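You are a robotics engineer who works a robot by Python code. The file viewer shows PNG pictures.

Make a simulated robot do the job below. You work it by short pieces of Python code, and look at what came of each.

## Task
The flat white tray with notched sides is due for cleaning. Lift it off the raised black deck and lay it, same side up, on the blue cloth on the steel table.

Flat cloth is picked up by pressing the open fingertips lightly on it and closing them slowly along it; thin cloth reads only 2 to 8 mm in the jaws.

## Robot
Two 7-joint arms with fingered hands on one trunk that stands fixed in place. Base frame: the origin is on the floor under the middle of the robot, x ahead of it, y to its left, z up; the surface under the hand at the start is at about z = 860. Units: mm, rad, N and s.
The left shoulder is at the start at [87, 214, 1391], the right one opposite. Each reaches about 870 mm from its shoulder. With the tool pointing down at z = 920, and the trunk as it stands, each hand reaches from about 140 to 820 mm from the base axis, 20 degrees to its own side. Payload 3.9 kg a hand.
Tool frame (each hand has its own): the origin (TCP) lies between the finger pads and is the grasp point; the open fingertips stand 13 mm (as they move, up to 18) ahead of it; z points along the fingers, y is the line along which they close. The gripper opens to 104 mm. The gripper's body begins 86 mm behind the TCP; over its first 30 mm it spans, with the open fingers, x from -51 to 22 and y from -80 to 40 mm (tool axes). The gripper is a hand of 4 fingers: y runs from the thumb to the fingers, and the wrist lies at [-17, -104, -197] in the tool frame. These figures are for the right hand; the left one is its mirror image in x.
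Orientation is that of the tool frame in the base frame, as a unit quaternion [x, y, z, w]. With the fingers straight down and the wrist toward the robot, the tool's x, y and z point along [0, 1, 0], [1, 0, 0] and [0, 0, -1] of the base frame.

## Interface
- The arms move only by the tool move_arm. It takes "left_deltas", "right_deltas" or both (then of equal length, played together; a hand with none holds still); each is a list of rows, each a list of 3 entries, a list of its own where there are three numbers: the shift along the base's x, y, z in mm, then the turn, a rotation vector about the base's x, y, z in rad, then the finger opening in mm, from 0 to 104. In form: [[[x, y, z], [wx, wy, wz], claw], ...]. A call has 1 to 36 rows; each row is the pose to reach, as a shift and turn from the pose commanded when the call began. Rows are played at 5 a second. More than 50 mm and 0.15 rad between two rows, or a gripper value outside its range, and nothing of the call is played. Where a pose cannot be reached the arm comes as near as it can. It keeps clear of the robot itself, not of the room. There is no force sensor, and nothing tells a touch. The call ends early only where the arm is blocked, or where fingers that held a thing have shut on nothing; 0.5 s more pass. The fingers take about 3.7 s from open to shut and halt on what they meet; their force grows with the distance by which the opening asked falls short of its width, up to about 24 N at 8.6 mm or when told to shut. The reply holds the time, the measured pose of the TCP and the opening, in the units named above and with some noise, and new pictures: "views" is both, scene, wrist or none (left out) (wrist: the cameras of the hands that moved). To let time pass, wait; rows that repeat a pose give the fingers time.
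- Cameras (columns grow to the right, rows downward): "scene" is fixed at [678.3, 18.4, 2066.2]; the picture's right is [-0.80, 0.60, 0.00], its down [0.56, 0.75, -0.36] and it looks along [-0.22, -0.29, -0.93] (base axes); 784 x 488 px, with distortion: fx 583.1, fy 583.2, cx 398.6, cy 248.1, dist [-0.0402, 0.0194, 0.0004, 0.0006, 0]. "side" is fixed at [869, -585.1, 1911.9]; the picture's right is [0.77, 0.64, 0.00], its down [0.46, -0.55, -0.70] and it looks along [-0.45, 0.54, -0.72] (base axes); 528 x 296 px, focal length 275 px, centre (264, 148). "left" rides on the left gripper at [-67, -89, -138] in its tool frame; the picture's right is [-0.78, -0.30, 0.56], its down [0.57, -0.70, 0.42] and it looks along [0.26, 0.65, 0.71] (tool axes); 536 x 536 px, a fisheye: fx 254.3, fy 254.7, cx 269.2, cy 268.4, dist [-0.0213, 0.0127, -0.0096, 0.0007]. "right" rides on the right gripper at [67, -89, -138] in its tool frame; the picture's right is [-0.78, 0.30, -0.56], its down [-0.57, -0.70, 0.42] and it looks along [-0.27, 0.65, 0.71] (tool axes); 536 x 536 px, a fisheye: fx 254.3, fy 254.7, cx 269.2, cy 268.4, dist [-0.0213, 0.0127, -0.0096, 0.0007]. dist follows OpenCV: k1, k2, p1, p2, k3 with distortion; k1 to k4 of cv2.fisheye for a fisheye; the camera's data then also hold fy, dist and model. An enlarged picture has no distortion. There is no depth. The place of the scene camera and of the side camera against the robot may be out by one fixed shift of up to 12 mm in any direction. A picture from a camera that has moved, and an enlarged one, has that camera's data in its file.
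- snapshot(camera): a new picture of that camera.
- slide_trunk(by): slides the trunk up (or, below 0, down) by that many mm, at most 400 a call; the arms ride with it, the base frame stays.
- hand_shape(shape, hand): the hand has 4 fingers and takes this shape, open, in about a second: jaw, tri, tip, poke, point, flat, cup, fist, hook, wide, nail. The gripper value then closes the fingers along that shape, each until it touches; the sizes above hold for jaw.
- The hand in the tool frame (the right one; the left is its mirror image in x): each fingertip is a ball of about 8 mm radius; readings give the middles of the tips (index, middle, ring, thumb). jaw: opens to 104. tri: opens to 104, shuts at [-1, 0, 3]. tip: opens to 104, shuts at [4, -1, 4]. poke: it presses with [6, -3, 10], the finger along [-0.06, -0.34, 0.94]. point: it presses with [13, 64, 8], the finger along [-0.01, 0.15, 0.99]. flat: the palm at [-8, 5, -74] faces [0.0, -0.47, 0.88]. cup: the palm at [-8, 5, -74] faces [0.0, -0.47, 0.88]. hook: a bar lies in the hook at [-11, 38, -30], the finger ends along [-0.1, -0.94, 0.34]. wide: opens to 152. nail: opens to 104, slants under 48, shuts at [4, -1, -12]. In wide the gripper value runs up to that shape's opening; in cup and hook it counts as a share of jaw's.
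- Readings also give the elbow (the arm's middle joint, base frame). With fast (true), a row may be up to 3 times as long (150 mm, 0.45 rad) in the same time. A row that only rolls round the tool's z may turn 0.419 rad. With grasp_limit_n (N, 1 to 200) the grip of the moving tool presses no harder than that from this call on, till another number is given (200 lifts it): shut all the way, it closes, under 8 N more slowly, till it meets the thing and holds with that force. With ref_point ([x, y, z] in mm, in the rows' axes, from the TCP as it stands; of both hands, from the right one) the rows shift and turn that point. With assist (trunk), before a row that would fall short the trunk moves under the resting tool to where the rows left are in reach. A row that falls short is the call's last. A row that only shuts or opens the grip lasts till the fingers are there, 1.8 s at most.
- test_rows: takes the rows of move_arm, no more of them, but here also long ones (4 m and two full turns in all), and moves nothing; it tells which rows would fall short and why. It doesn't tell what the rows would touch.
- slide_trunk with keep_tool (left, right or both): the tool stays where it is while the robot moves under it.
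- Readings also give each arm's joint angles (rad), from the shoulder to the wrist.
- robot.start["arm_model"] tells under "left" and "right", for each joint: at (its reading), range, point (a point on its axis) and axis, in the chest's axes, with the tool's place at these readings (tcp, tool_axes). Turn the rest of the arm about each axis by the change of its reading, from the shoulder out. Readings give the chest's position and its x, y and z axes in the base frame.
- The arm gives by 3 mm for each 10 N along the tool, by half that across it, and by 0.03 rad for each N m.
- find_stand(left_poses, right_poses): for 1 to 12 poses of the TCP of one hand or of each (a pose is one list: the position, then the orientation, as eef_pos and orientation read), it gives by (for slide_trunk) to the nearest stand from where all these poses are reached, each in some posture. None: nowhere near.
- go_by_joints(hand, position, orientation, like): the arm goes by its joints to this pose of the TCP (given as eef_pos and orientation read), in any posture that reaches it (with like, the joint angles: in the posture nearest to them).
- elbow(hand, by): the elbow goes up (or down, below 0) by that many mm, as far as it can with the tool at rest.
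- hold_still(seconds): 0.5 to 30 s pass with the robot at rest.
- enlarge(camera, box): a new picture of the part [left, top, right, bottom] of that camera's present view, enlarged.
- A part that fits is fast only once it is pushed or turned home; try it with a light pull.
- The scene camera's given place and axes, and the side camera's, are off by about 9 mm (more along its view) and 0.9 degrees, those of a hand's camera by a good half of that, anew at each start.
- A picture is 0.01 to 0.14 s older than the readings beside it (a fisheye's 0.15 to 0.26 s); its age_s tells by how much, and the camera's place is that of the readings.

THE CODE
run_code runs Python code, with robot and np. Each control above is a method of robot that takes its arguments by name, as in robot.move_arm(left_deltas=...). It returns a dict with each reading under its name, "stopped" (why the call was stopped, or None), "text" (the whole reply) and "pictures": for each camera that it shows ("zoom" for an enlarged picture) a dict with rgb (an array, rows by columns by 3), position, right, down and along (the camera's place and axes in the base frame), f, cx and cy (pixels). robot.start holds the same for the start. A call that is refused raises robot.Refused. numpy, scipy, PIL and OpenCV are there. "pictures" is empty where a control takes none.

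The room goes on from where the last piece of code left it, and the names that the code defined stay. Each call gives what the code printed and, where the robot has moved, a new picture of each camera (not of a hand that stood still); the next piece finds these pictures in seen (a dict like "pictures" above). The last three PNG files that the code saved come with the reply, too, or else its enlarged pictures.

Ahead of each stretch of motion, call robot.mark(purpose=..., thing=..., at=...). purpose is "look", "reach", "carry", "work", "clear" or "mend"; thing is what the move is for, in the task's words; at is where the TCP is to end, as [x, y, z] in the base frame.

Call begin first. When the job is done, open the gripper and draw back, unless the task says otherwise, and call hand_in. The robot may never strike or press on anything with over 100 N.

Request:
begin()

```text
The code runs in /workdir/runs/start0.
time: 0.0
left_eef_pos: [434.5, 47.8, 1586.6]
left_orientation: [0.707, 0.707, 0.0, 0.0]
left_finger_gap: 103.9
left_shape: jaw
left_fingertips: [[-12.0, 58.9, 2.9], [11.2, 59.9, 4.6], [34.9, 60.2, -0.5], [0.5, -59.7, 0.8]]
left_joint angles: [2.129, 0.993, -0.916, 1.412, -1.564, 1.977, -2.229]
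left_elbow: [279.1, 331.9, 1572.5]
right_eef_pos: [467.1, -384.9, 1503.6]
right_orientation: [0.706, 0.708, 0.0, -0.001]
right_finger_gap: 103.7
right_shape: jaw
right_fingertips: [[11.6, 58.8, 2.8], [-10.9, 59.6, 4.5], [-35.1, 58.7, 0.0], [-0.3, -60.2, 1.1]]
right_joint angles: [0.843, 1.723, 0.051, 1.88, 1.728, -1.752, 0.543]
right_elbow: [136.3, -496.5, 1448.3]
trunk travel left (down, up): [-814.0, 126.0]
chest position: [0.4, 0.2, 1361.7]
chest axes: [[1.0, -0.0002, -0.0002], [0.0002, 1.0, 0.0001], [0.0002, -0.0001, 1.0]]
at 0 s; pictures: scene, right, left, side
```

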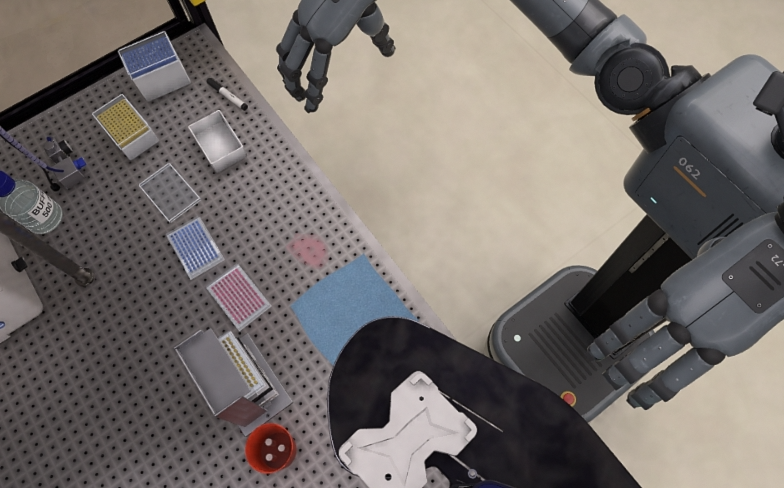

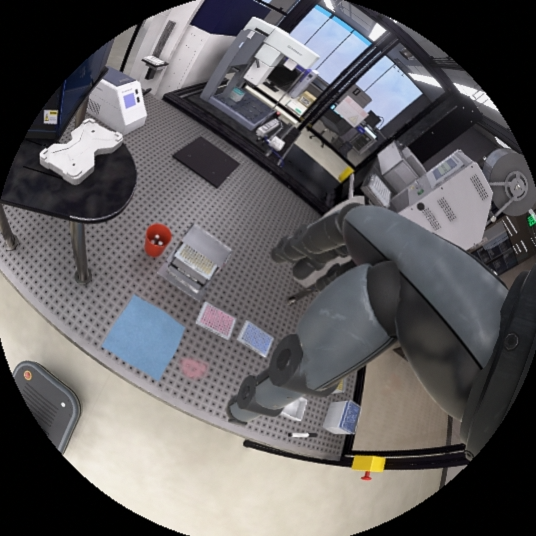

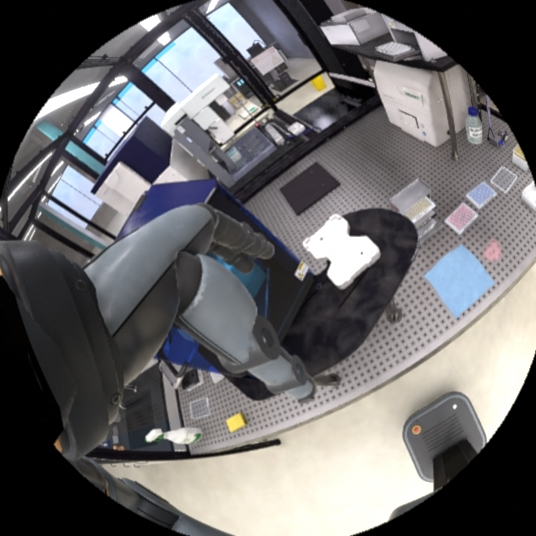

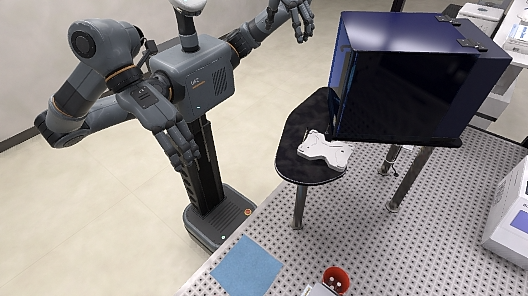

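```python
from PIL import Image
import cv2
S=robot.start
print(S.keys())
for k,p in S['pictures'].items():
    print(k,{a:b for a,b in p.items() if a!='rgb'})
z1=robot.enlarge(camera='scene',box=[320,350,520,488])['pictures']['zoom']
z2=robot.enlarge(camera='side',box=[270,100,380,190])['pictures']['zoom']
z3=robot.enlarge(camera='right',box=[20,100,140,220])['pictures']['zoom']
z4=robot.enlarge(camera='left',box=[285,200,395,310])['pictures']['zoom']
for z in (z1,z2,z3,z4): print(z['rgb'].shape,{a:b for a,b in z.items() if a!='rgb'})
print(S['arm_model'])
```

```text
dict_keys(['stopped', 'text', 'time', 'left_eef_pos', 'left_orientation', 'left_finger_gap', 'left_shape', 'left_fingertips', 'left_joint angles', 'left_elbow', 'right_eef_pos', 'right_orientation', 'right_finger_gap', 'right_shape', 'right_fingertips', 'right_joint angles', 'right_elbow', 'trunk travel left (down, up)', 'chest position', 'chest axes', 'pictures', 'arm_model'])
scene {'position': array([ 678.3,   18.4, 2066.2]), 'right': array([-0.8009,  0.5988,  0.    ]), 'down': array([ 0.5575,  0.7457, -0.3648]), 'along': array([-0.2184, -0.2922, -0.9311]), 'f': 583.1, 'cx': 398.6, 'cy': 248.1, 'fy': 583.2, 'dist': array([-0.0402,  0.0194,  0.0004,  0.0006,  0.    ]), 'model': 'radial', 'age_s': 0.111}
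right {'position': array([ 377.7, -317.2, 1640.3]), 'right': array([ 0.2946, -0.7765,  0.557 ]), 'down': array([-0.701 , -0.5718, -0.4262]), 'along': array([ 0.6494, -0.2649, -0.7128]), 'f': 254.3, 'cx': 269.2, 'cy': 268.4, 'fy': 254.7, 'dist': array([-0.0213,  0.0127, -0.0096,  0.0007]), 'model': 'fisheye', 'age_s': 0.197}
left {'position': array([ 346.8,  -21.3, 1723.2]), 'right': array([-0.2976, -0.7765, -0.5555]), 'down': array([-0.7006,  0.5729, -0.4254]), 'along': array([ 0.6486,  0.2625, -0.7145]), 'f': 254.3, 'cx': 269.2, 'cy': 268.4, 'fy': 254.7, 'dist': array([-0.0213,  0.0127, -0.0096,  0.0007]), 'model': 'fisheye', 'age_s': 0.186}
side {'position': array([ 869. , -585.1, 1911.9]), 'right': array([0.7695, 0.6386, 0.    ]), 'down': array([ 0.4577, -0.5516, -0.6973]), 'along': array([-0.4453,  0.5366, -0.7168]), 'f': 275.3, 'cx': 264.0, 'cy': 148.0, 'age_s': 0.099}
(488, 784, 3) {'position': array([ 678.3,   18.4, 2066.2]), 'right': array([-0.8009,  0.5988,  0.    ]), 'down': array([ 0.5575,  0.7457, -0.3648]), 'along': array([-0.2184, -0.2922, -0.9311]), 'f': 2040.6, 'cx': 316.6, 'cy': -356.9, 'age_s': 0.111}
(296, 528, 3) {'position': array([ 869. , -585.1, 1911.9]), 'right': array([0.7695, 0.6386, 0.    ]), 'down': array([ 0.4577, -0.5516, -0.6973]), 'along': array([-0.4453,  0.5366, -0.7168]), 'f': 905.3, 'cx': 63.4, 'cy': 157.9, 'age_s': 0.099}
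(536, 536, 3) {'position': array([ 377.7, -317.2, 1640.3]), 'right': array([ 0.2946, -0.7765,  0.557 ]), 'down': array([-0.701 , -0.5718, -0.4262]), 'along': array([ 0.6494, -0.2649, -0.7128]), 'f': 277.4, 'cx': 594.8, 'cy': 594.8, 'age_s': 0.197}
(536, 536, 3) {'position': array([ 346.8,  -21.3, 1723.2]), 'right': array([-0.2976, -0.7765, -0.5555]), 'down': array([-0.7006,  0.5729, -0.4254]), 'along': array([ 0.6486,  0.2625, -0.7145]), 'f': 1080.5, 'cx': -67.7, 'cy': 333.9, 'age_s': 0.186}
{'left': {'at': [2.1286, 0.99344, -0.9163, 1.41127, -1.56434, 1.97746, -2.22879], 'range': [[-1.15192, 2.96706], [-0.40143, 2.56563], [-2.56563, 2.56563], [0.03491, 2.51327], [-2.86234, 2.86234], [-2.00713, 2.00713], [-3.00197, 3.00197]], 'point': [[69.8, 153.7, 0.1], [87.2, 213.9, 30.1], [143.8, 256.5, 80.2], [279.0, 331.5, 214.2], [320.6, 270.5, 299.8], [330.4, 64.5, 422.1], [363.6, 64.4, 378.2]], 'axis': [[0.0001, -0.9554, -0.2954], [-0.5295, -0.2506, 0.8104], [-0.6523, -0.4904, -0.5779], [0.7502, -0.3093, -0.5844], [-0.2101, 0.7265, -0.6542], [0.6318, 0.6116, 0.4762], [-0.6022, 0.0004, 0.7984]], 'slides': [False, False, False, False, False, False, False], 'tcp': [435.0, 47.6, 225.6], 'tool_axes': [[0.0002, 1.0, -0.0004], [1.0, -0.0002, 0.0004], [0.0004, -0.0004, -1.0]]}, 'right': {'at': [0.84247, 1.72247, 0.05131, 1.87902, 1.72788, -1.75231, 0.54315], 'range': [[-1.15192, 2.96706], [-0.40143, 2.56563], [-2.56563, 2.56563], [0.03491, 2.51327], [-2.86234, 2.86234], [-2.00713, 2.00713], [-3.00197, 3.00197]], 'point': [[69.8, -153.4, 0.1], [85.1, -220.9, 6.7], [94.7, -305.4, 23.9], [135.6, -495.9, 86.3], [205.9, -466.1, 169.7], [362.0, -401.1, 339.8], [395.1, -401.1, 295.9]], 'axis': [[-0.0001, -0.9553, 0.2956], [-0.6655, -0.2206, -0.7131], [0.1102, -0.9739, 0.1985], [-0.7714, 0.0421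, 0.635], [0.5638, 0.508, 0.6512], [0.4122, -0.8563, 0.3112], [0.6022, -0.0002, -0.7984]], 'slides': [False, False, False, False, False, False, False], 'tcp': [466.5, -384.3, 143.3], 'tool_axes': [[0.0005, 1.0, 0.0], [1.0, -0.0005, 0.0004], [0.0004, 0.0, -1.0]]}}
at 0 s; pictures: 003_zoom.png, 004_zoom.png, 005_zoom.png
```

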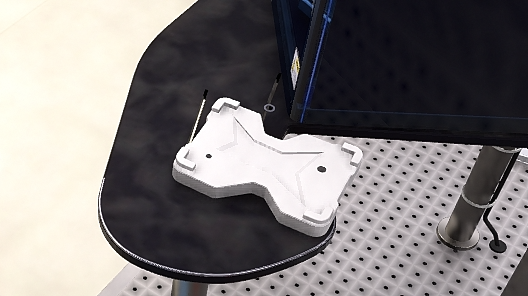

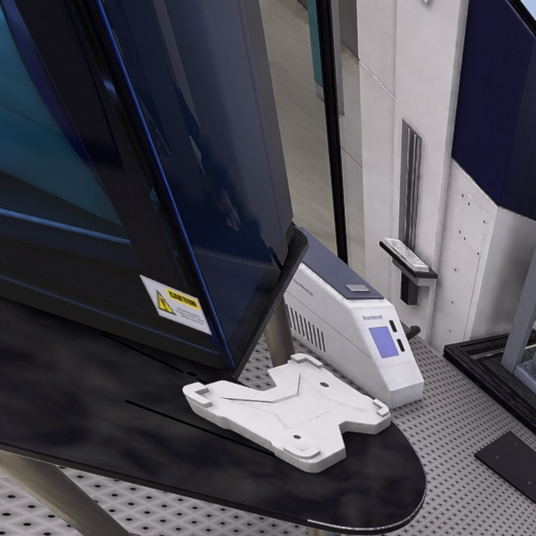

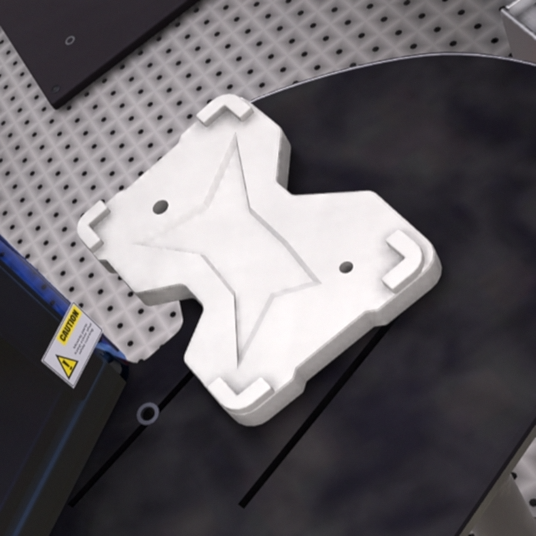

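```python
def save(p,name,s=1):
    im=Image.fromarray(p['rgb'] if isinstance(p,dict) else p)
    if s!=1: im=im.resize((int(im.width*s),int(im.height*s)),Image.BICUBIC)
    im.save(name)
z2b=robot.enlarge(camera='side',box=[285,122,365,174])['pictures']['zoom']
z3b=robot.enlarge(camera='right',box=[38,112,128,190])['pictures']['zoom']
save(z1,'a.png');save(z2b,'b.png',2);save(z3b,'c.png',2)
for z in (z2b,z3b): print(z['rgb'].shape,{a:b for a,b in z.items() if a!='rgb'})
```

```text
(296, 528, 3) {'position': array([ 869. , -585.1, 1911.9]), 'right': array([0.7695, 0.6386, 0.    ]), 'down': array([ 0.4577, -0.5516, -0.6973]), 'along': array([-0.4453,  0.5366, -0.7168]), 'f': 1566.9, 'cx': -83.2, 'cy': 148.0, 'age_s': 0.099}
(536, 536, 3) {'position': array([ 377.7, -317.2, 1640.3]), 'right': array([ 0.2946, -0.7765,  0.557 ]), 'down': array([-0.701 , -0.5718, -0.4262]), 'along': array([ 0.6494, -0.2649, -0.7128]), 'f': 300.5, 'cx': 644.2, 'cy': 644.2, 'age_s': 0.197}
at 0 s; pictures: a.png, b.png, c.png
```

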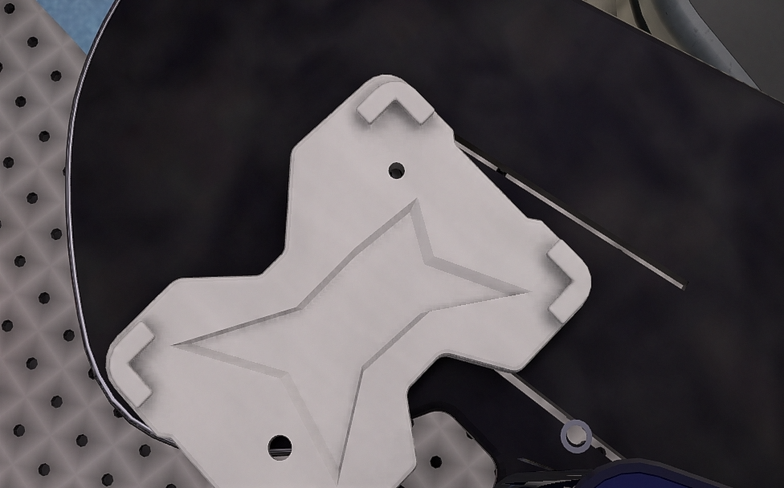

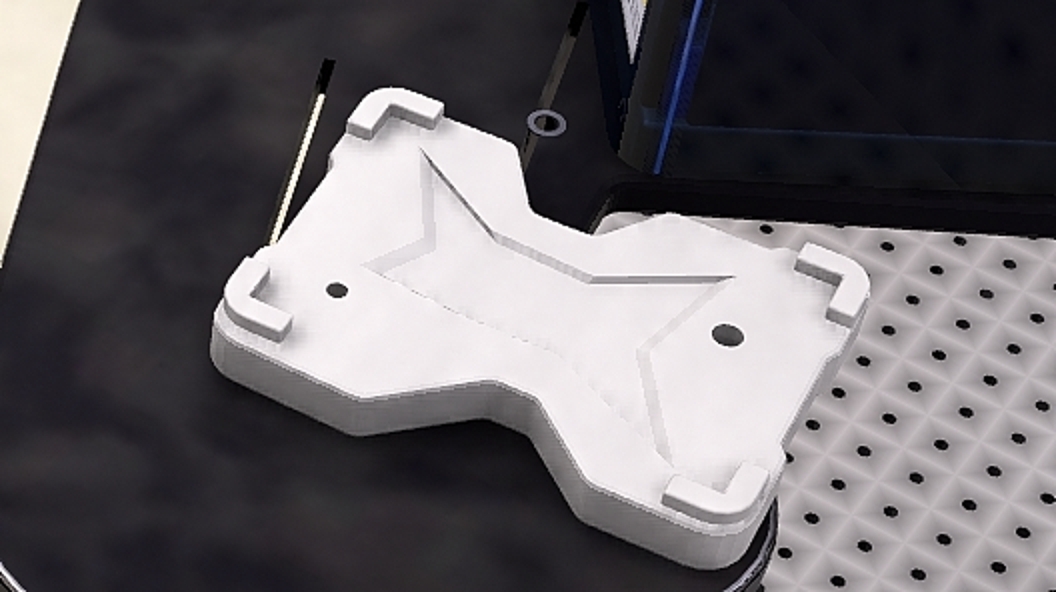

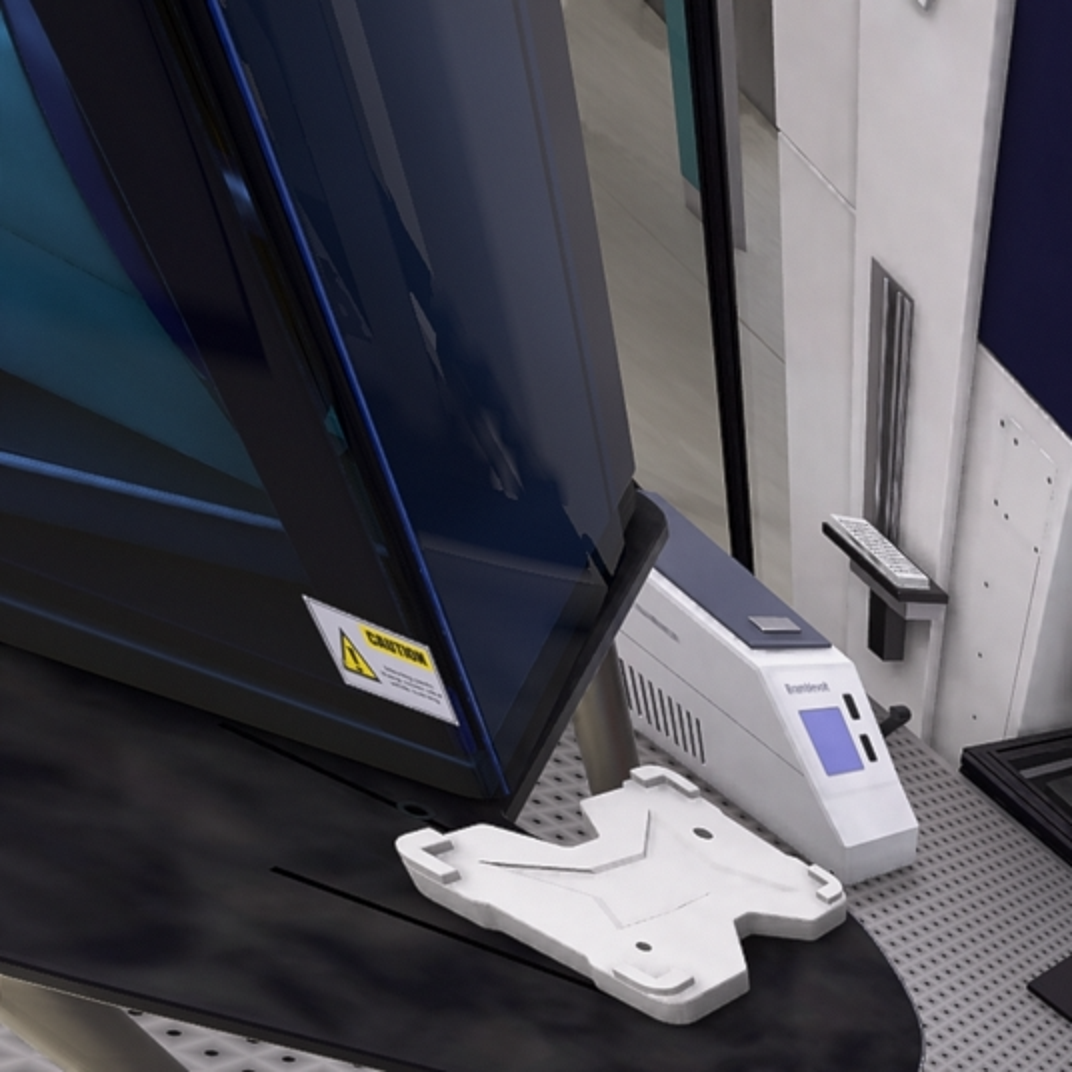

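```python
from scipy.spatial.transform import Rotation as Rot
def Rm(p): return np.array([p['right'],p['down'],p['along']]).T
def ray(p,uv):
    K=np.array([[p['f'],0,p['cx']],[0,p.get('fy',p['f']),p['cy']],[0,0,1.]])
    pt=np.array(uv,float).reshape(1,1,2)
    if p.get('model')=='fisheye':
        x=(uv[0]-K[0,2])/K[0,0];y=(uv[1]-K[1,2])/K[1,1];td=np.hypot(x,y);t=td;k=p['dist']
        for _ in range(30): t=td/(1+k[0]*t**2+k[1]*t**4+k[2]*t**6+k[3]*t**8)
        v=np.array([x/td*np.sin(t),y/td*np.sin(t),np.cos(t)])
    else:
        n=cv2.undistortPoints(pt,K,np.array(p.get('dist',np.zeros(5)),float)).ravel(); v=np.array([*n,1])
    d=Rm(p)@v
    return np.array(p['position'],float),d/np.linalg.norm(d)
def proj(p,X):
    c=Rm(p).T@(np.array(X,float)-p['position'])
    fy=p.get('fy',p['f'])
    if p.get('model')=='fisheye':
        r=np.hypot(c[0],c[1]);t=np.arctan2(r,c[2]);k=p['dist'];td=t*(1+k[0]*t**2+k[1]*t**4+k[2]*t**6+k[3]*t**8)
        return np.array([p['cx']+p['f']*td*c[0]/r,p['cy']+fy*td*c[1]/r])
    K=np.array([[p['f'],0,p['cx']],[0,fy,p['cy']],[0,0,1.]])
    return cv2.projectPoints(c.reshape(1,3),np.zeros(3),np.zeros(3),K,np.array(p.get('dist',np.zeros(5)),float))[0].ravel()
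def tri(obs):
    A=np.zeros((3,3));b=np.zeros(3);rs=[ray(p,uv) for p,uv in obs]
    for o,d in rs:
        M=np.eye(3)-np.outer(d,d);A+=M;b+=M@o
    X=np.linalg.solve(A,b)
    return X,[float(np.round(np.linalg.norm(np.cross(X-o,d)),1)) for o,d in rs]
def onz(p,uv,z):
    o,d=ray(p,uv);return o+d*(z-o[2])/d[2]
np.set_printoptions(precision=3,suppress=True)
h=lambda u,v:(u/2,v/2)
O={'small':[(z1,(396.5,170.5)),(z2b,h(337,290)),(z4,(346,267)),(z3b,h(643,946))],
'big':[(z1,(279.5,447.5)),(z2b,h(727.5,335)),(z4,(160.5,207)),(z3b,h(703,833))],
'A':[(z1,(416,199)),(z2b,h(361,266)),(z4,(321,283)),(z3b,h(621,927))],
'B':[(z1,(529,292)),(z2b,h(421,148)),(z4,(238,368)),(z3b,h(479,861))],
'C':[(z1,(172,345)),(z2b,h(672,470)),(z4,(237,132))],
'D':[(z1,(338,485)),(z2b,h(736,276)),(z4,(131,243)),(z3b,h(651,808))]}
for k,o in O.items(): print(k,tri(o))
c1=robot.enlarge(camera='scene',box=[200,215,460,400])['pictures']['zoom']
c2=robot.enlarge(camera='side',box=[190,205,360,296])['pictures']['zoom']
c3=robot.enlarge(camera='right',box=[90,250,250,410])['pictures']['zoom']
c4=robot.enlarge(camera='left',box=[405,200,520,325])['pictures']['zoom']
save(c1,'a.png');save(c2,'b.png',2);save(np.hstack([c3['rgb'],c4['rgb']]),'c.png')
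```

```text
small (array([ 601.57 ,  -46.411, 1316.301]), [9.2, 4.8, 8.3, 1.8])
big (array([ 689.389,    2.843, 1316.797]), [9.2, 3.2, 8.7, 1.8])
A (array([ 602.147,  -34.757, 1316.809]), [9.6, 5.3, 8.0, 1.0])
B (array([ 589.601,   13.861, 1316.734]), [9.7, 4.4, 9.1, 2.2])
C (array([ 700.723,  -46.695, 1315.345]), [9.6, 3.2, 7.9])
D (array([ 680.914,   23.732, 1317.042]), [9.7, 3.5, 9.1, 1.7])
at 0 s; pictures: a.png, b.png, c.png
```

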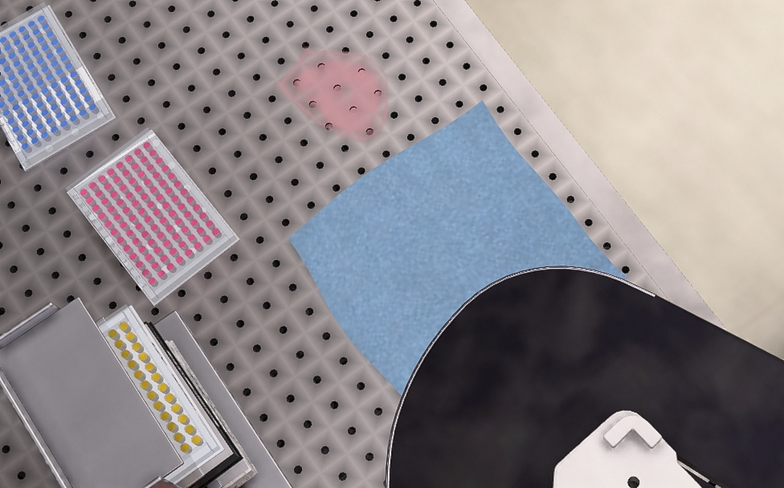

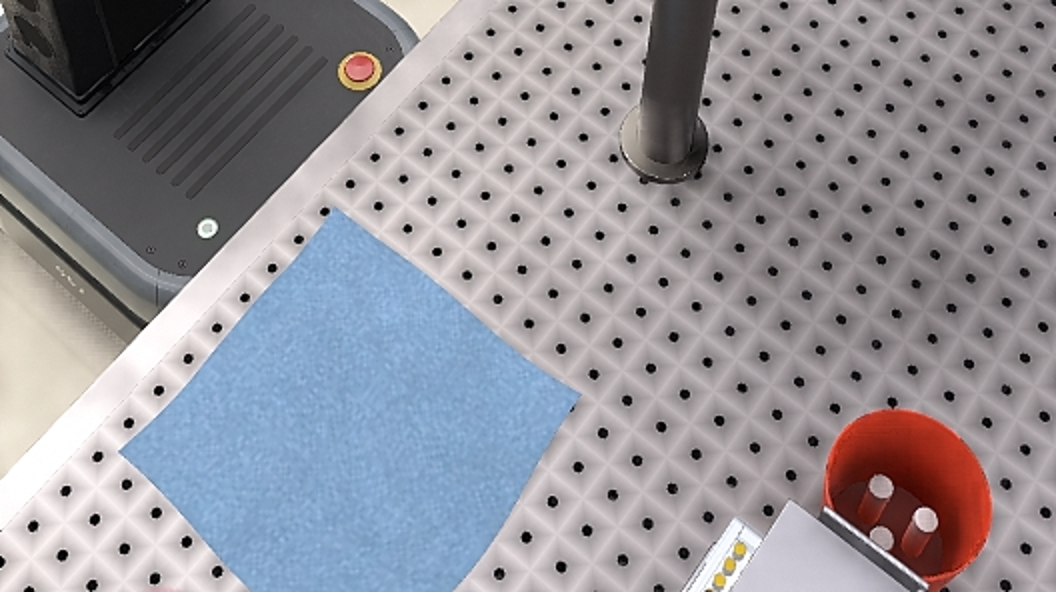

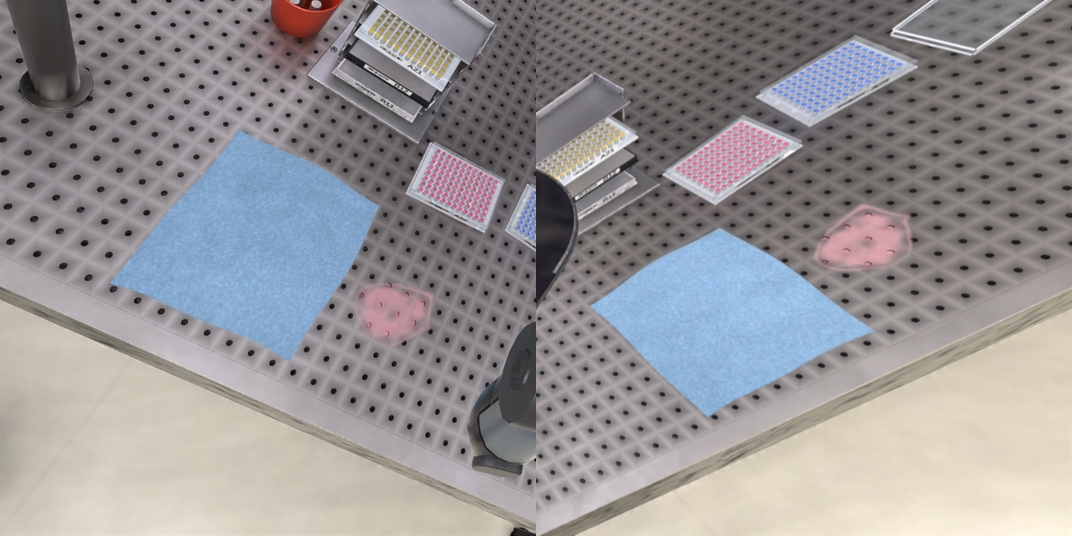

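```python
O.update({'P1':[(c1,(483,101)),(c2,h(119,452)),(c3,(291,359)),(c4,(874-536,330))],
'P2':[(c1,(289,239)),(c3,(379,207)),(c4,(719-536,228))],
'P3':[(c2,h(334,207)),(c3,(110,283)),(c4,(709-536,416))],
'P4':[(c2,h(582,396)),(c3,(238,130)),(c4,(591-536,305))],
'ring':[(z1,(576,436)),(z2b,h(546,123)),(z4,(147.5,413)),(z3b,h(413,808))],
'slotend':[(z1,(684,287)),(z2b,h(329,60)),(z4,(242,505)),(z3b,h(273,869))],
'pink1':[(c1,(239,239)),(c3,(406,193)),(c4,(663-536,175))],
'pink2':[(c1,(151,129)),(c3,(486,234)),(c4,(717-536,204))]})
for k,o in O.items(): print(k,tri(o))
b1=robot.enlarge(camera='side',box=[260,0,520,200])['pictures']['zoom']
b2=robot.enlarge(camera='left',box=[110,150,400,420])['pictures']['zoom']
b3=robot.enlarge(camera='scene',box=[560,220,784,430])['pictures']['zoom']
save(b1,'a.png',2);save(b2,'b.png',2);save(b3,'c.png')
```

```text
small (array([ 601.57 ,  -46.411, 1316.301]), [9.2, 4.8, 8.3, 1.8])
big (array([ 689.389,    2.843, 1316.797]), [9.2, 3.2, 8.7, 1.8])
A (array([ 602.147,  -34.757, 1316.809]), [9.6, 5.3, 8.0, 1.0])
B (array([ 589.601,   13.861, 1316.734]), [9.7, 4.4, 9.1, 2.2])
C (array([ 700.723,  -46.695, 1315.345]), [9.6, 3.2, 7.9])
D (array([ 680.914,   23.732, 1317.042]), [9.7, 3.5, 9.1, 1.7])
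P1 (array([ 468.955, -418.839,  848.786]), [19.6, 4.0, 8.0, 10.2])
P2 (array([ 664.585, -410.795,  859.792]), [17.5, 10.7, 8.3])
P3 (array([ 465.836, -227.921,  861.577]), [0.6, 5.5, 5.6])
P4 (array([ 663.552, -223.901,  862.35 ]), [1.7, 5.2, 4.1])
ring (array([ 604.598,   60.604, 1301.883]), [10.3, 4.4, 10.5, 3.6])
slotend (array([ 541.919,   44.901, 1300.896]), [10.7, 5.2, 10.6, 3.6])
pink1 (array([ 700.676, -404.709,  939.28 ]), [17.3, 41.5, 42.7])
pink2 (array([ 720.897, -544.917,  804.638]), [27.9, 46.4, 68.4])
at 0 s; pictures: a.png, b.png, c.png
```

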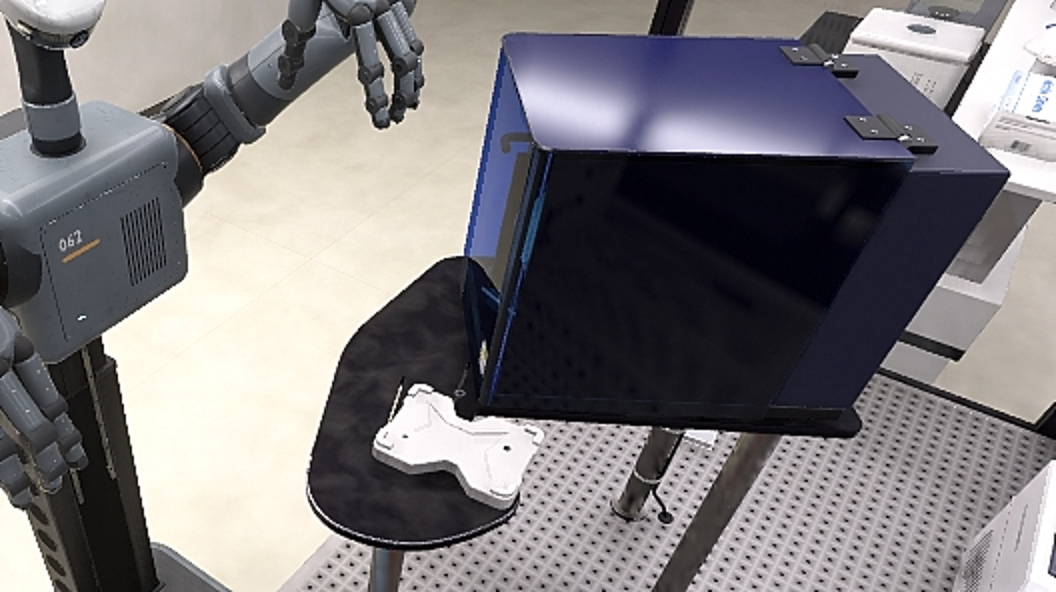

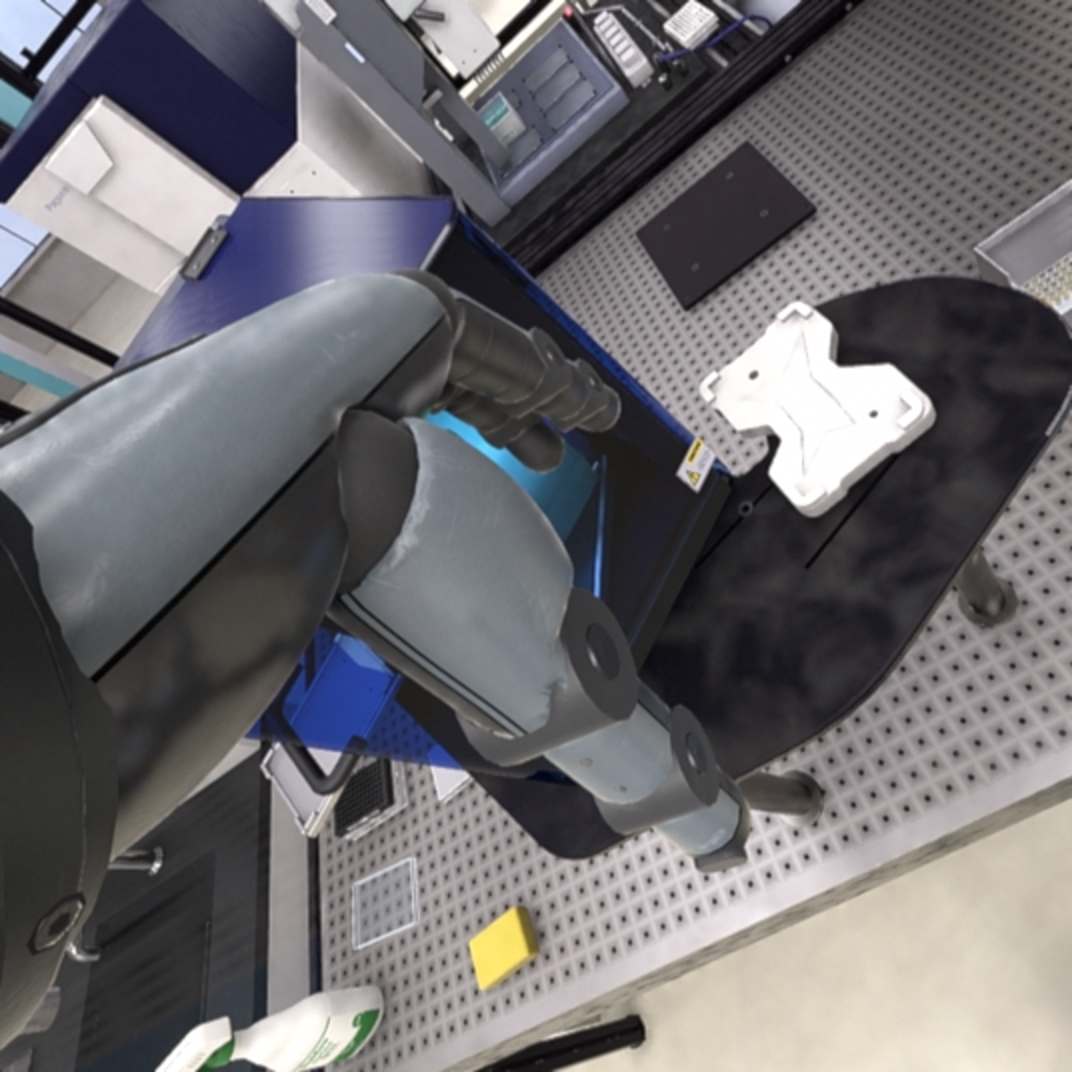

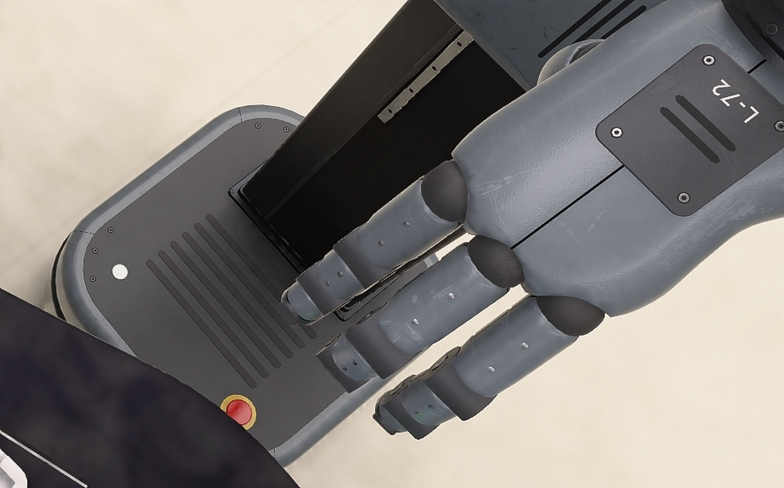

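```python
def tips(r,hand):
    R=Rot.from_quat(r[hand+'_orientation']).as_matrix()
    return np.array(r[hand+'_eef_pos'])+np.array(r[hand+'_fingertips'])@R.T
f1=robot.enlarge(camera='scene',box=[250,0,440,120])['pictures']['zoom']
f2=robot.enlarge(camera='side',box=[140,115,230,180])['pictures']['zoom']
f3=robot.enlarge(camera='side',box=[245,0,335,55])['pictures']['zoom']
def draw(p,pts,s=1,r=3,col=(255,0,0)):
    im=cv2.resize(p['rgb'],None,fx=s,fy=s,interpolation=cv2.INTER_CUBIC).copy()
    for X in pts:
        u=proj(p,X)*s
        if np.all(np.abs(u)<5000): cv2.circle(im,(int(round(u[0])),int(round(u[1]))),r,col,1)
    return im
TL=tips(S,'left');TR=tips(S,'right')
save(np.vstack([draw(f1,TR),draw(b3,TL)]),'a.png')
save(np.vstack([draw(f2,TR,2),draw(f3,TL,2)]),'b.png')
print(TL,TR)
for p,T,s in ((f1,TR,1),(b3,TL,1),(f2,TR,2),(f3,TL,2)): print([proj(p,X)*s for X in T])
```

```text
[[ 493.4   35.8 1583.7]
 [ 494.4   59.  1582. ]
 [ 494.7   82.7 1587.1]
 [ 374.8   48.3 1585.8]] [[ 525.863 -373.13  1500.733]
 [ 526.724 -395.625 1499.   ]
 [ 525.899 -419.834 1503.467]
 [ 406.9   -385.369 1502.585]]
[array([220.238, 411.213]), array([176.4  , 364.605]), array([131.283, 298.954]), array([527.726, 181.801])]
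[array([284.624, 302.374]), array([326.084, 356.598]), array([378.003, 409.608]), array([538.345, 140.444])]
[array([672.828, 357.46 ]), array([598.659, 422.477]), array([503.907, 472.363]), array([304.754, 150.682])]
[array([681.062, 443.025]), array([735.076, 419.201]), array([789.414, 368.554]), array([338.545, 293.243])]
at 0 s; pictures: a.png, b.png
```

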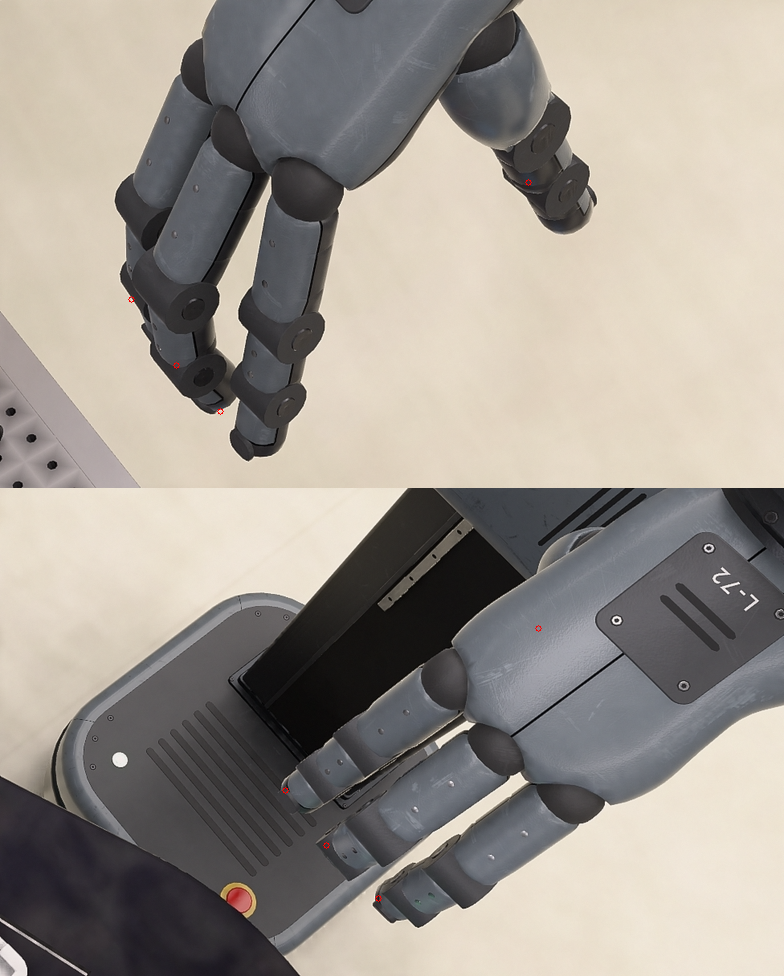

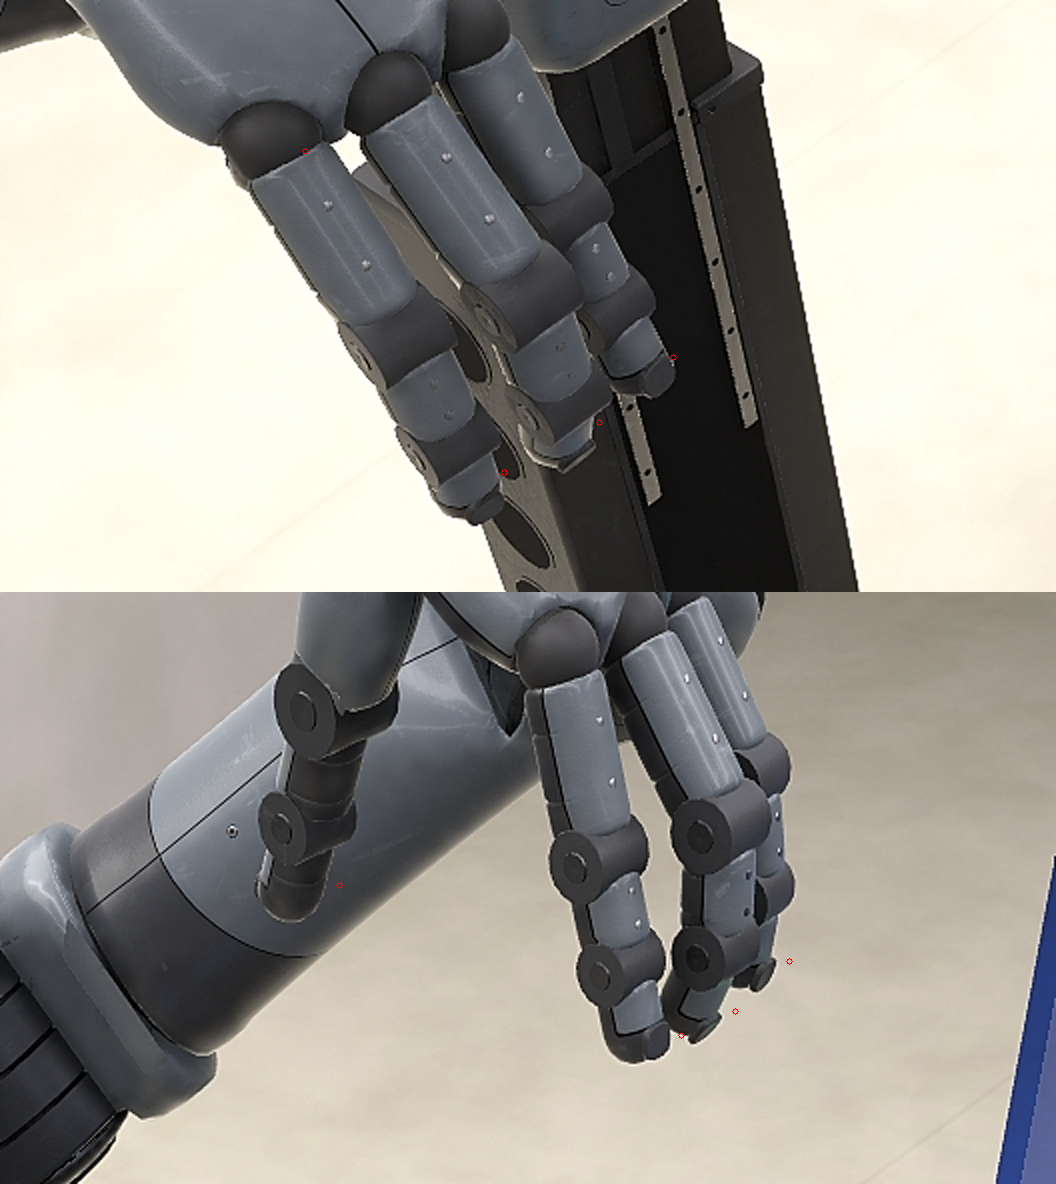

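```python
from scipy.optimize import least_squares
for p in (z1,c1,b3,f1,S['pictures']['scene']): p['cam']='scene'
for p in (z2,z2b,c2,b1,f2,f3,S['pictures']['side']): p['cam']='side'
for p in (z3,z3b,c3,S['pictures']['right']): p['cam']='right'
for p in (z4,c4,b2,S['pictures']['left']): p['cam']='left'
O['pink1']=[(c1,(155,305)),(c3,(430,142)),(c4,(742-536,115))]
O['pink2']=[(c1,(239,239)),(c3,(406,193)),(c4,(663-536,175))]
O.pop('pink1');O.pop('pink2')
known=[(f1,(258,434),TR[0],1.5),(f1,(214,391),TR[1],1.5),(f1,(566,209),TR[3],1.5),(b3,(301,301),TL[0],2.5),
(f2,h(638,368),TR[0],1.5),(f2,h(558,437),TR[1],1.5),(f2,h(468,492),TR[2],1.5),(f3,h(635,441),TL[0],1.5),(f3,h(690,418),TL[1],1.5),(f3,h(291,301),TL[3],1.5)]
cams=['scene','side','right','left']
CE={c:np.zeros(6) for c in cams}
def fix(p,e=None):
    e=CE[p['cam']] if e is None else e
    R=Rm(p);q=dict(p);q['position']=p['position']+R@e[:3];R2=R@Rot.from_rotvec(e[3:]).as_matrix()
    q['right'],q['down'],q['along']=R2.T;return q
def BA():
    keys=list(O)
    x0=np.concatenate([CE[c] for c in cams]+[tri([(fix(p),uv) for p,uv in O[k]])[0] for k in keys])
    def res(x):
        E={c:x[6*i:6*i+6] for i,c in enumerate(cams)};r=[]
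        for c in cams:
            sp,sa=(9,0.01) if c in('scene','side') else (3.2,0.0055)
            r+=list(E[c][:3]/sp)+list(E[c][3:]/sa)
        for i,k in enumerate(keys):
            X=x[24+3*i:27+3*i]
            for p,uv in O[k]:
                o,d=ray(fix(p,E[p['cam']]),uv);r+=list(np.cross(X-o,d)/(1.0 if k[0]=='P' else 0.6))
            if k[0]=='P': r.append((X[2]-861)/3)
        for p,uv,X,s in known:
            o,d=ray(fix(p,E[p['cam']]),uv);r+=list(np.cross(X-o,d)/s)
        return np.array(r)
    s=least_squares(res,x0,x_scale=np.array(([1,1,1,.001,.001,.001]*4)+[1]*(3*len(keys))))
    for i,c in enumerate(cams): CE[c]=s.x[6*i:6*i+6];print(c,CE[c])
    print(s.cost)
    return {k:s.x[24+3*i:27+3*i] for i,k in enumerate(keys)}
PT=BA()
def tf(obs): return tri([(fix(p),uv) for p,uv in obs])
for k,o in O.items(): print(k,tf(o))
def ortho(p,z,x0,x1,y0,y1,s=3,step=20):
    p=fix(p)
    xs=np.arange(x1,x0,-1/s);ys=np.arange(y1,y0,-1/s)
    Y,X=np.meshgrid(ys,xs);P=np.stack([X,Y,np.full_like(X,z)],-1)-p['position']
    c=P@Rm(p)
    if p.get('model')=='fisheye':
        r=np.hypot(c[...,0],c[...,1]);t=np.arctan2(r,c[...,2]);k=p['dist'];td=t*(1+k[0]*t**2+k[1]*t**4+k[2]*t**6+k[3]*t**8)
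        u=p['cx']+p['f']*td*c[...,0]/r;v=p['cy']+p['fy']*td*c[...,1]/r
    else:
        u=p['cx']+p['f']*c[...,0]/c[...,2];v=p['cy']+p['f']*c[...,1]/c[...,2]
    im=cv2.remap(p['rgb'],u.astype('f4'),v.astype('f4'),cv2.INTER_CUBIC)
    ov=im.copy()
    for x in range(int(np.ceil(x0/step)*step),int(x1),step):
        cv2.line(ov,(0,int((x1-x)*s)),(im.shape[1],int((x1-x)*s)),(0,200,0),1);cv2.putText(ov,str(x),(0,int((x1-x)*s)),0,0.4,(255,255,0))
    for y in range(int(np.ceil(y0/step)*step),int(y1),step):
        cv2.line(ov,(int((y1-y)*s),0),(int((y1-y)*s),im.shape[0]),(0,200,0),1);cv2.putText(ov,str(y),(int((y1-y)*s),10),0,0.4,(255,255,0))
    return cv2.addWeighted(ov,0.6,im,0.4,0)
zt=np.mean([PT[k][2] for k in ('small','big','A','B','C','D')]);print(zt)
save(np.hstack([ortho(p,zt,540,750,-110,100) for p in (z1,z2b)]),'a.png')
```

```text
scene [ 0.893  3.726 -4.013  0.013 -0.016  0.002]
side [ 6.984 -1.3    1.568  0.     0.002  0.012]
right [-1.508 -2.571  6.6   -0.001  0.001  0.011]
left [-6.291  2.355 -6.813 -0.004 -0.002 -0.004]
25.541788428960878
small (array([ 607.037,  -47.674, 1317.2  ]), [0.4, 0.1, 0.2, 0.4])
big (array([ 695.347,    1.852, 1316.99 ]), [0.3, 0.2, 0.4, 0.1])
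A (array([ 607.651,  -35.942, 1317.578]), [0.0, 0.6, 0.5, 0.8])
B (array([ 595.213,   13.017, 1317.111]), [0.2, 0.3, 0.2, 0.2])
C (array([ 706.268,  -47.711, 1315.907]), [0.1, 0.2, 0.2])
D (array([ 686.903,   22.901, 1317.084]), [0.4, 0.1, 0.2, 0.5])
P1 (array([ 473.373, -418.92 ,  862.283]), [0.3, 0.8, 1.1, 0.8])
P2 (array([ 671.365, -417.707,  855.136]), [0.5, 0.6, 0.8])
P3 (array([ 468.092, -223.587,  863.802]), [0.2, 0.4, 0.2])
P4 (array([ 666.109, -220.429,  862.279]), [1.0, 0.7, 1.0])
ring (array([ 610.304,   59.959, 1302.001]), [0.1, 0.3, 0.4, 0.6])
slotend (array([ 547.371,   44.168, 1301.424]), [0.4, 0.3, 0.5, 0.5])
1316.9784918411522
at 0 s; pictures: a.png
```

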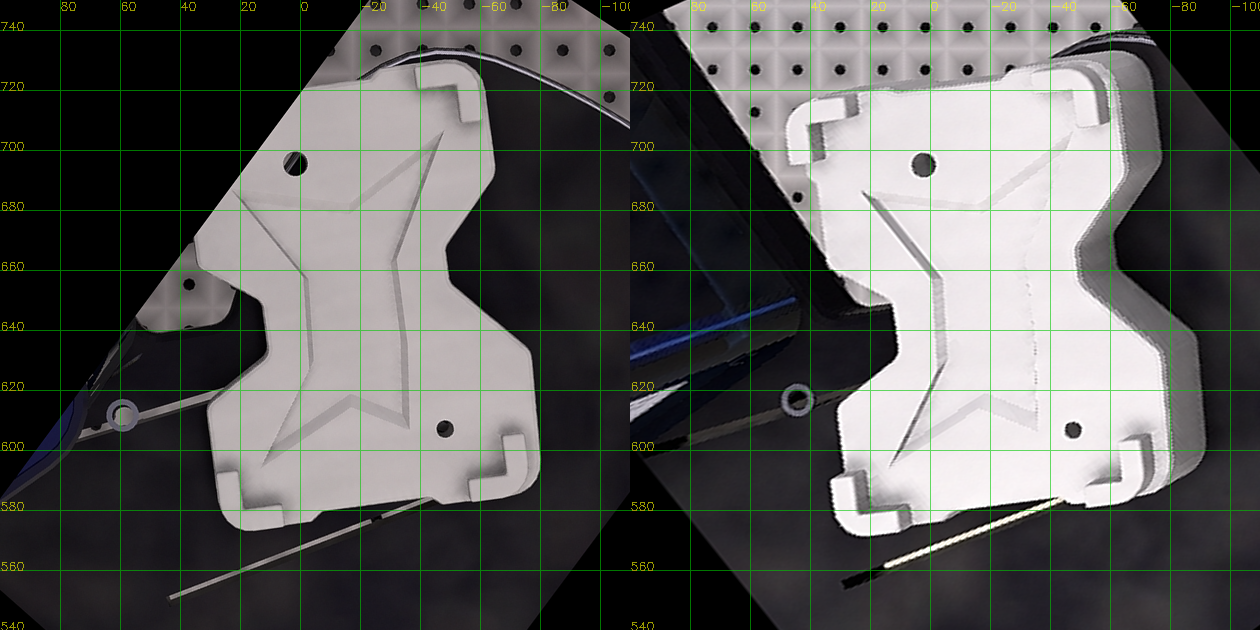

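```python
print('bot corner',tf([(z4,(126,362)),(z3b,h(503,795)),(z2b,h(657,173))]))
X,e=tf([(b1,h(549,152)),(b2,h(455,200))]);print('top corner',X,e)
for uv in [(549,152),(535,148),(912,160),(1008,173),(505,34)]:
    print(uv,[onz(fix(b1),h(*uv),z) for z in (1560,1600,1640)])
for uv in [(492,405),(770,418),(855,412),(480,415),(465,258)]:
    print(uv,onz(fix(b1),h(*uv),1310))
g1=robot.enlarge(camera='left',box=[150,160,260,260])['pictures']['zoom'];g1['cam']='left'
g2=robot.enlarge(camera='scene',box=[420,430,560,488])['pictures']['zoom'];g2['cam']='scene'
g3=robot.enlarge(camera='side',box=[300,0,400,150])['pictures']['zoom'];g3['cam']='side'
g4=robot.enlarge(camera='scene',box=[300,300,660,488])['pictures']['zoom'];g4['cam']='scene'
save(np.hstack([g1['rgb'][:488],g2['rgb']]),'a.png');save(g3,'b.png',3)
save(np.hstack([ortho(p,1302,420,800,-200,200,1.6,50) for p in (g4,b2)]),'c.png')
```

```text
bot corner (array([ 644.661,   58.32 , 1302.396]), [3.5, 1.7, 2.1])
top corner [ 645.137   53.845 1593.941] [0.6, 0.6]
(549, 152) [array([ 620.558,  122.93 , 1560.   ]), array([ 649.28 ,   43.084, 1600.   ]), array([ 678.001,  -36.762, 1640.   ])]
(535, 148) [array([ 607.054,  122.16 , 1560.   ]), array([ 637.312,   42.402, 1600.   ]), array([ 667.569,  -37.357, 1640.   ])]
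(912, 160) [array([ 879.921,  308.818, 1560.   ]), array([ 879.143,  207.83 , 1600.   ]), array([ 878.365,  106.841, 1640.   ])]
(1008, 173) [array([ 949.605,  333.841, 1560.   ]), array([ 940.901,  230.006, 1600.   ]), array([ 932.197,  126.171, 1640.   ])]
(505, 34) [array([ 451.091,  358.032, 1560.   ]), array([ 499.087,  251.446, 1600.   ]), array([ 547.084,  144.86 , 1640.   ])]
(492, 405) [ 650.422   56.235 1310.   ]
(770, 418) [ 887.028  220.569 1310.   ]
(855, 412) [ 953.876  285.811 1310.   ]
(480, 415) [ 648.023   34.633 1310.   ]
(465, 258) [ 486.955  283.402 1310.   ]
at 0 s; pictures: a.png, b.png, c.png
```

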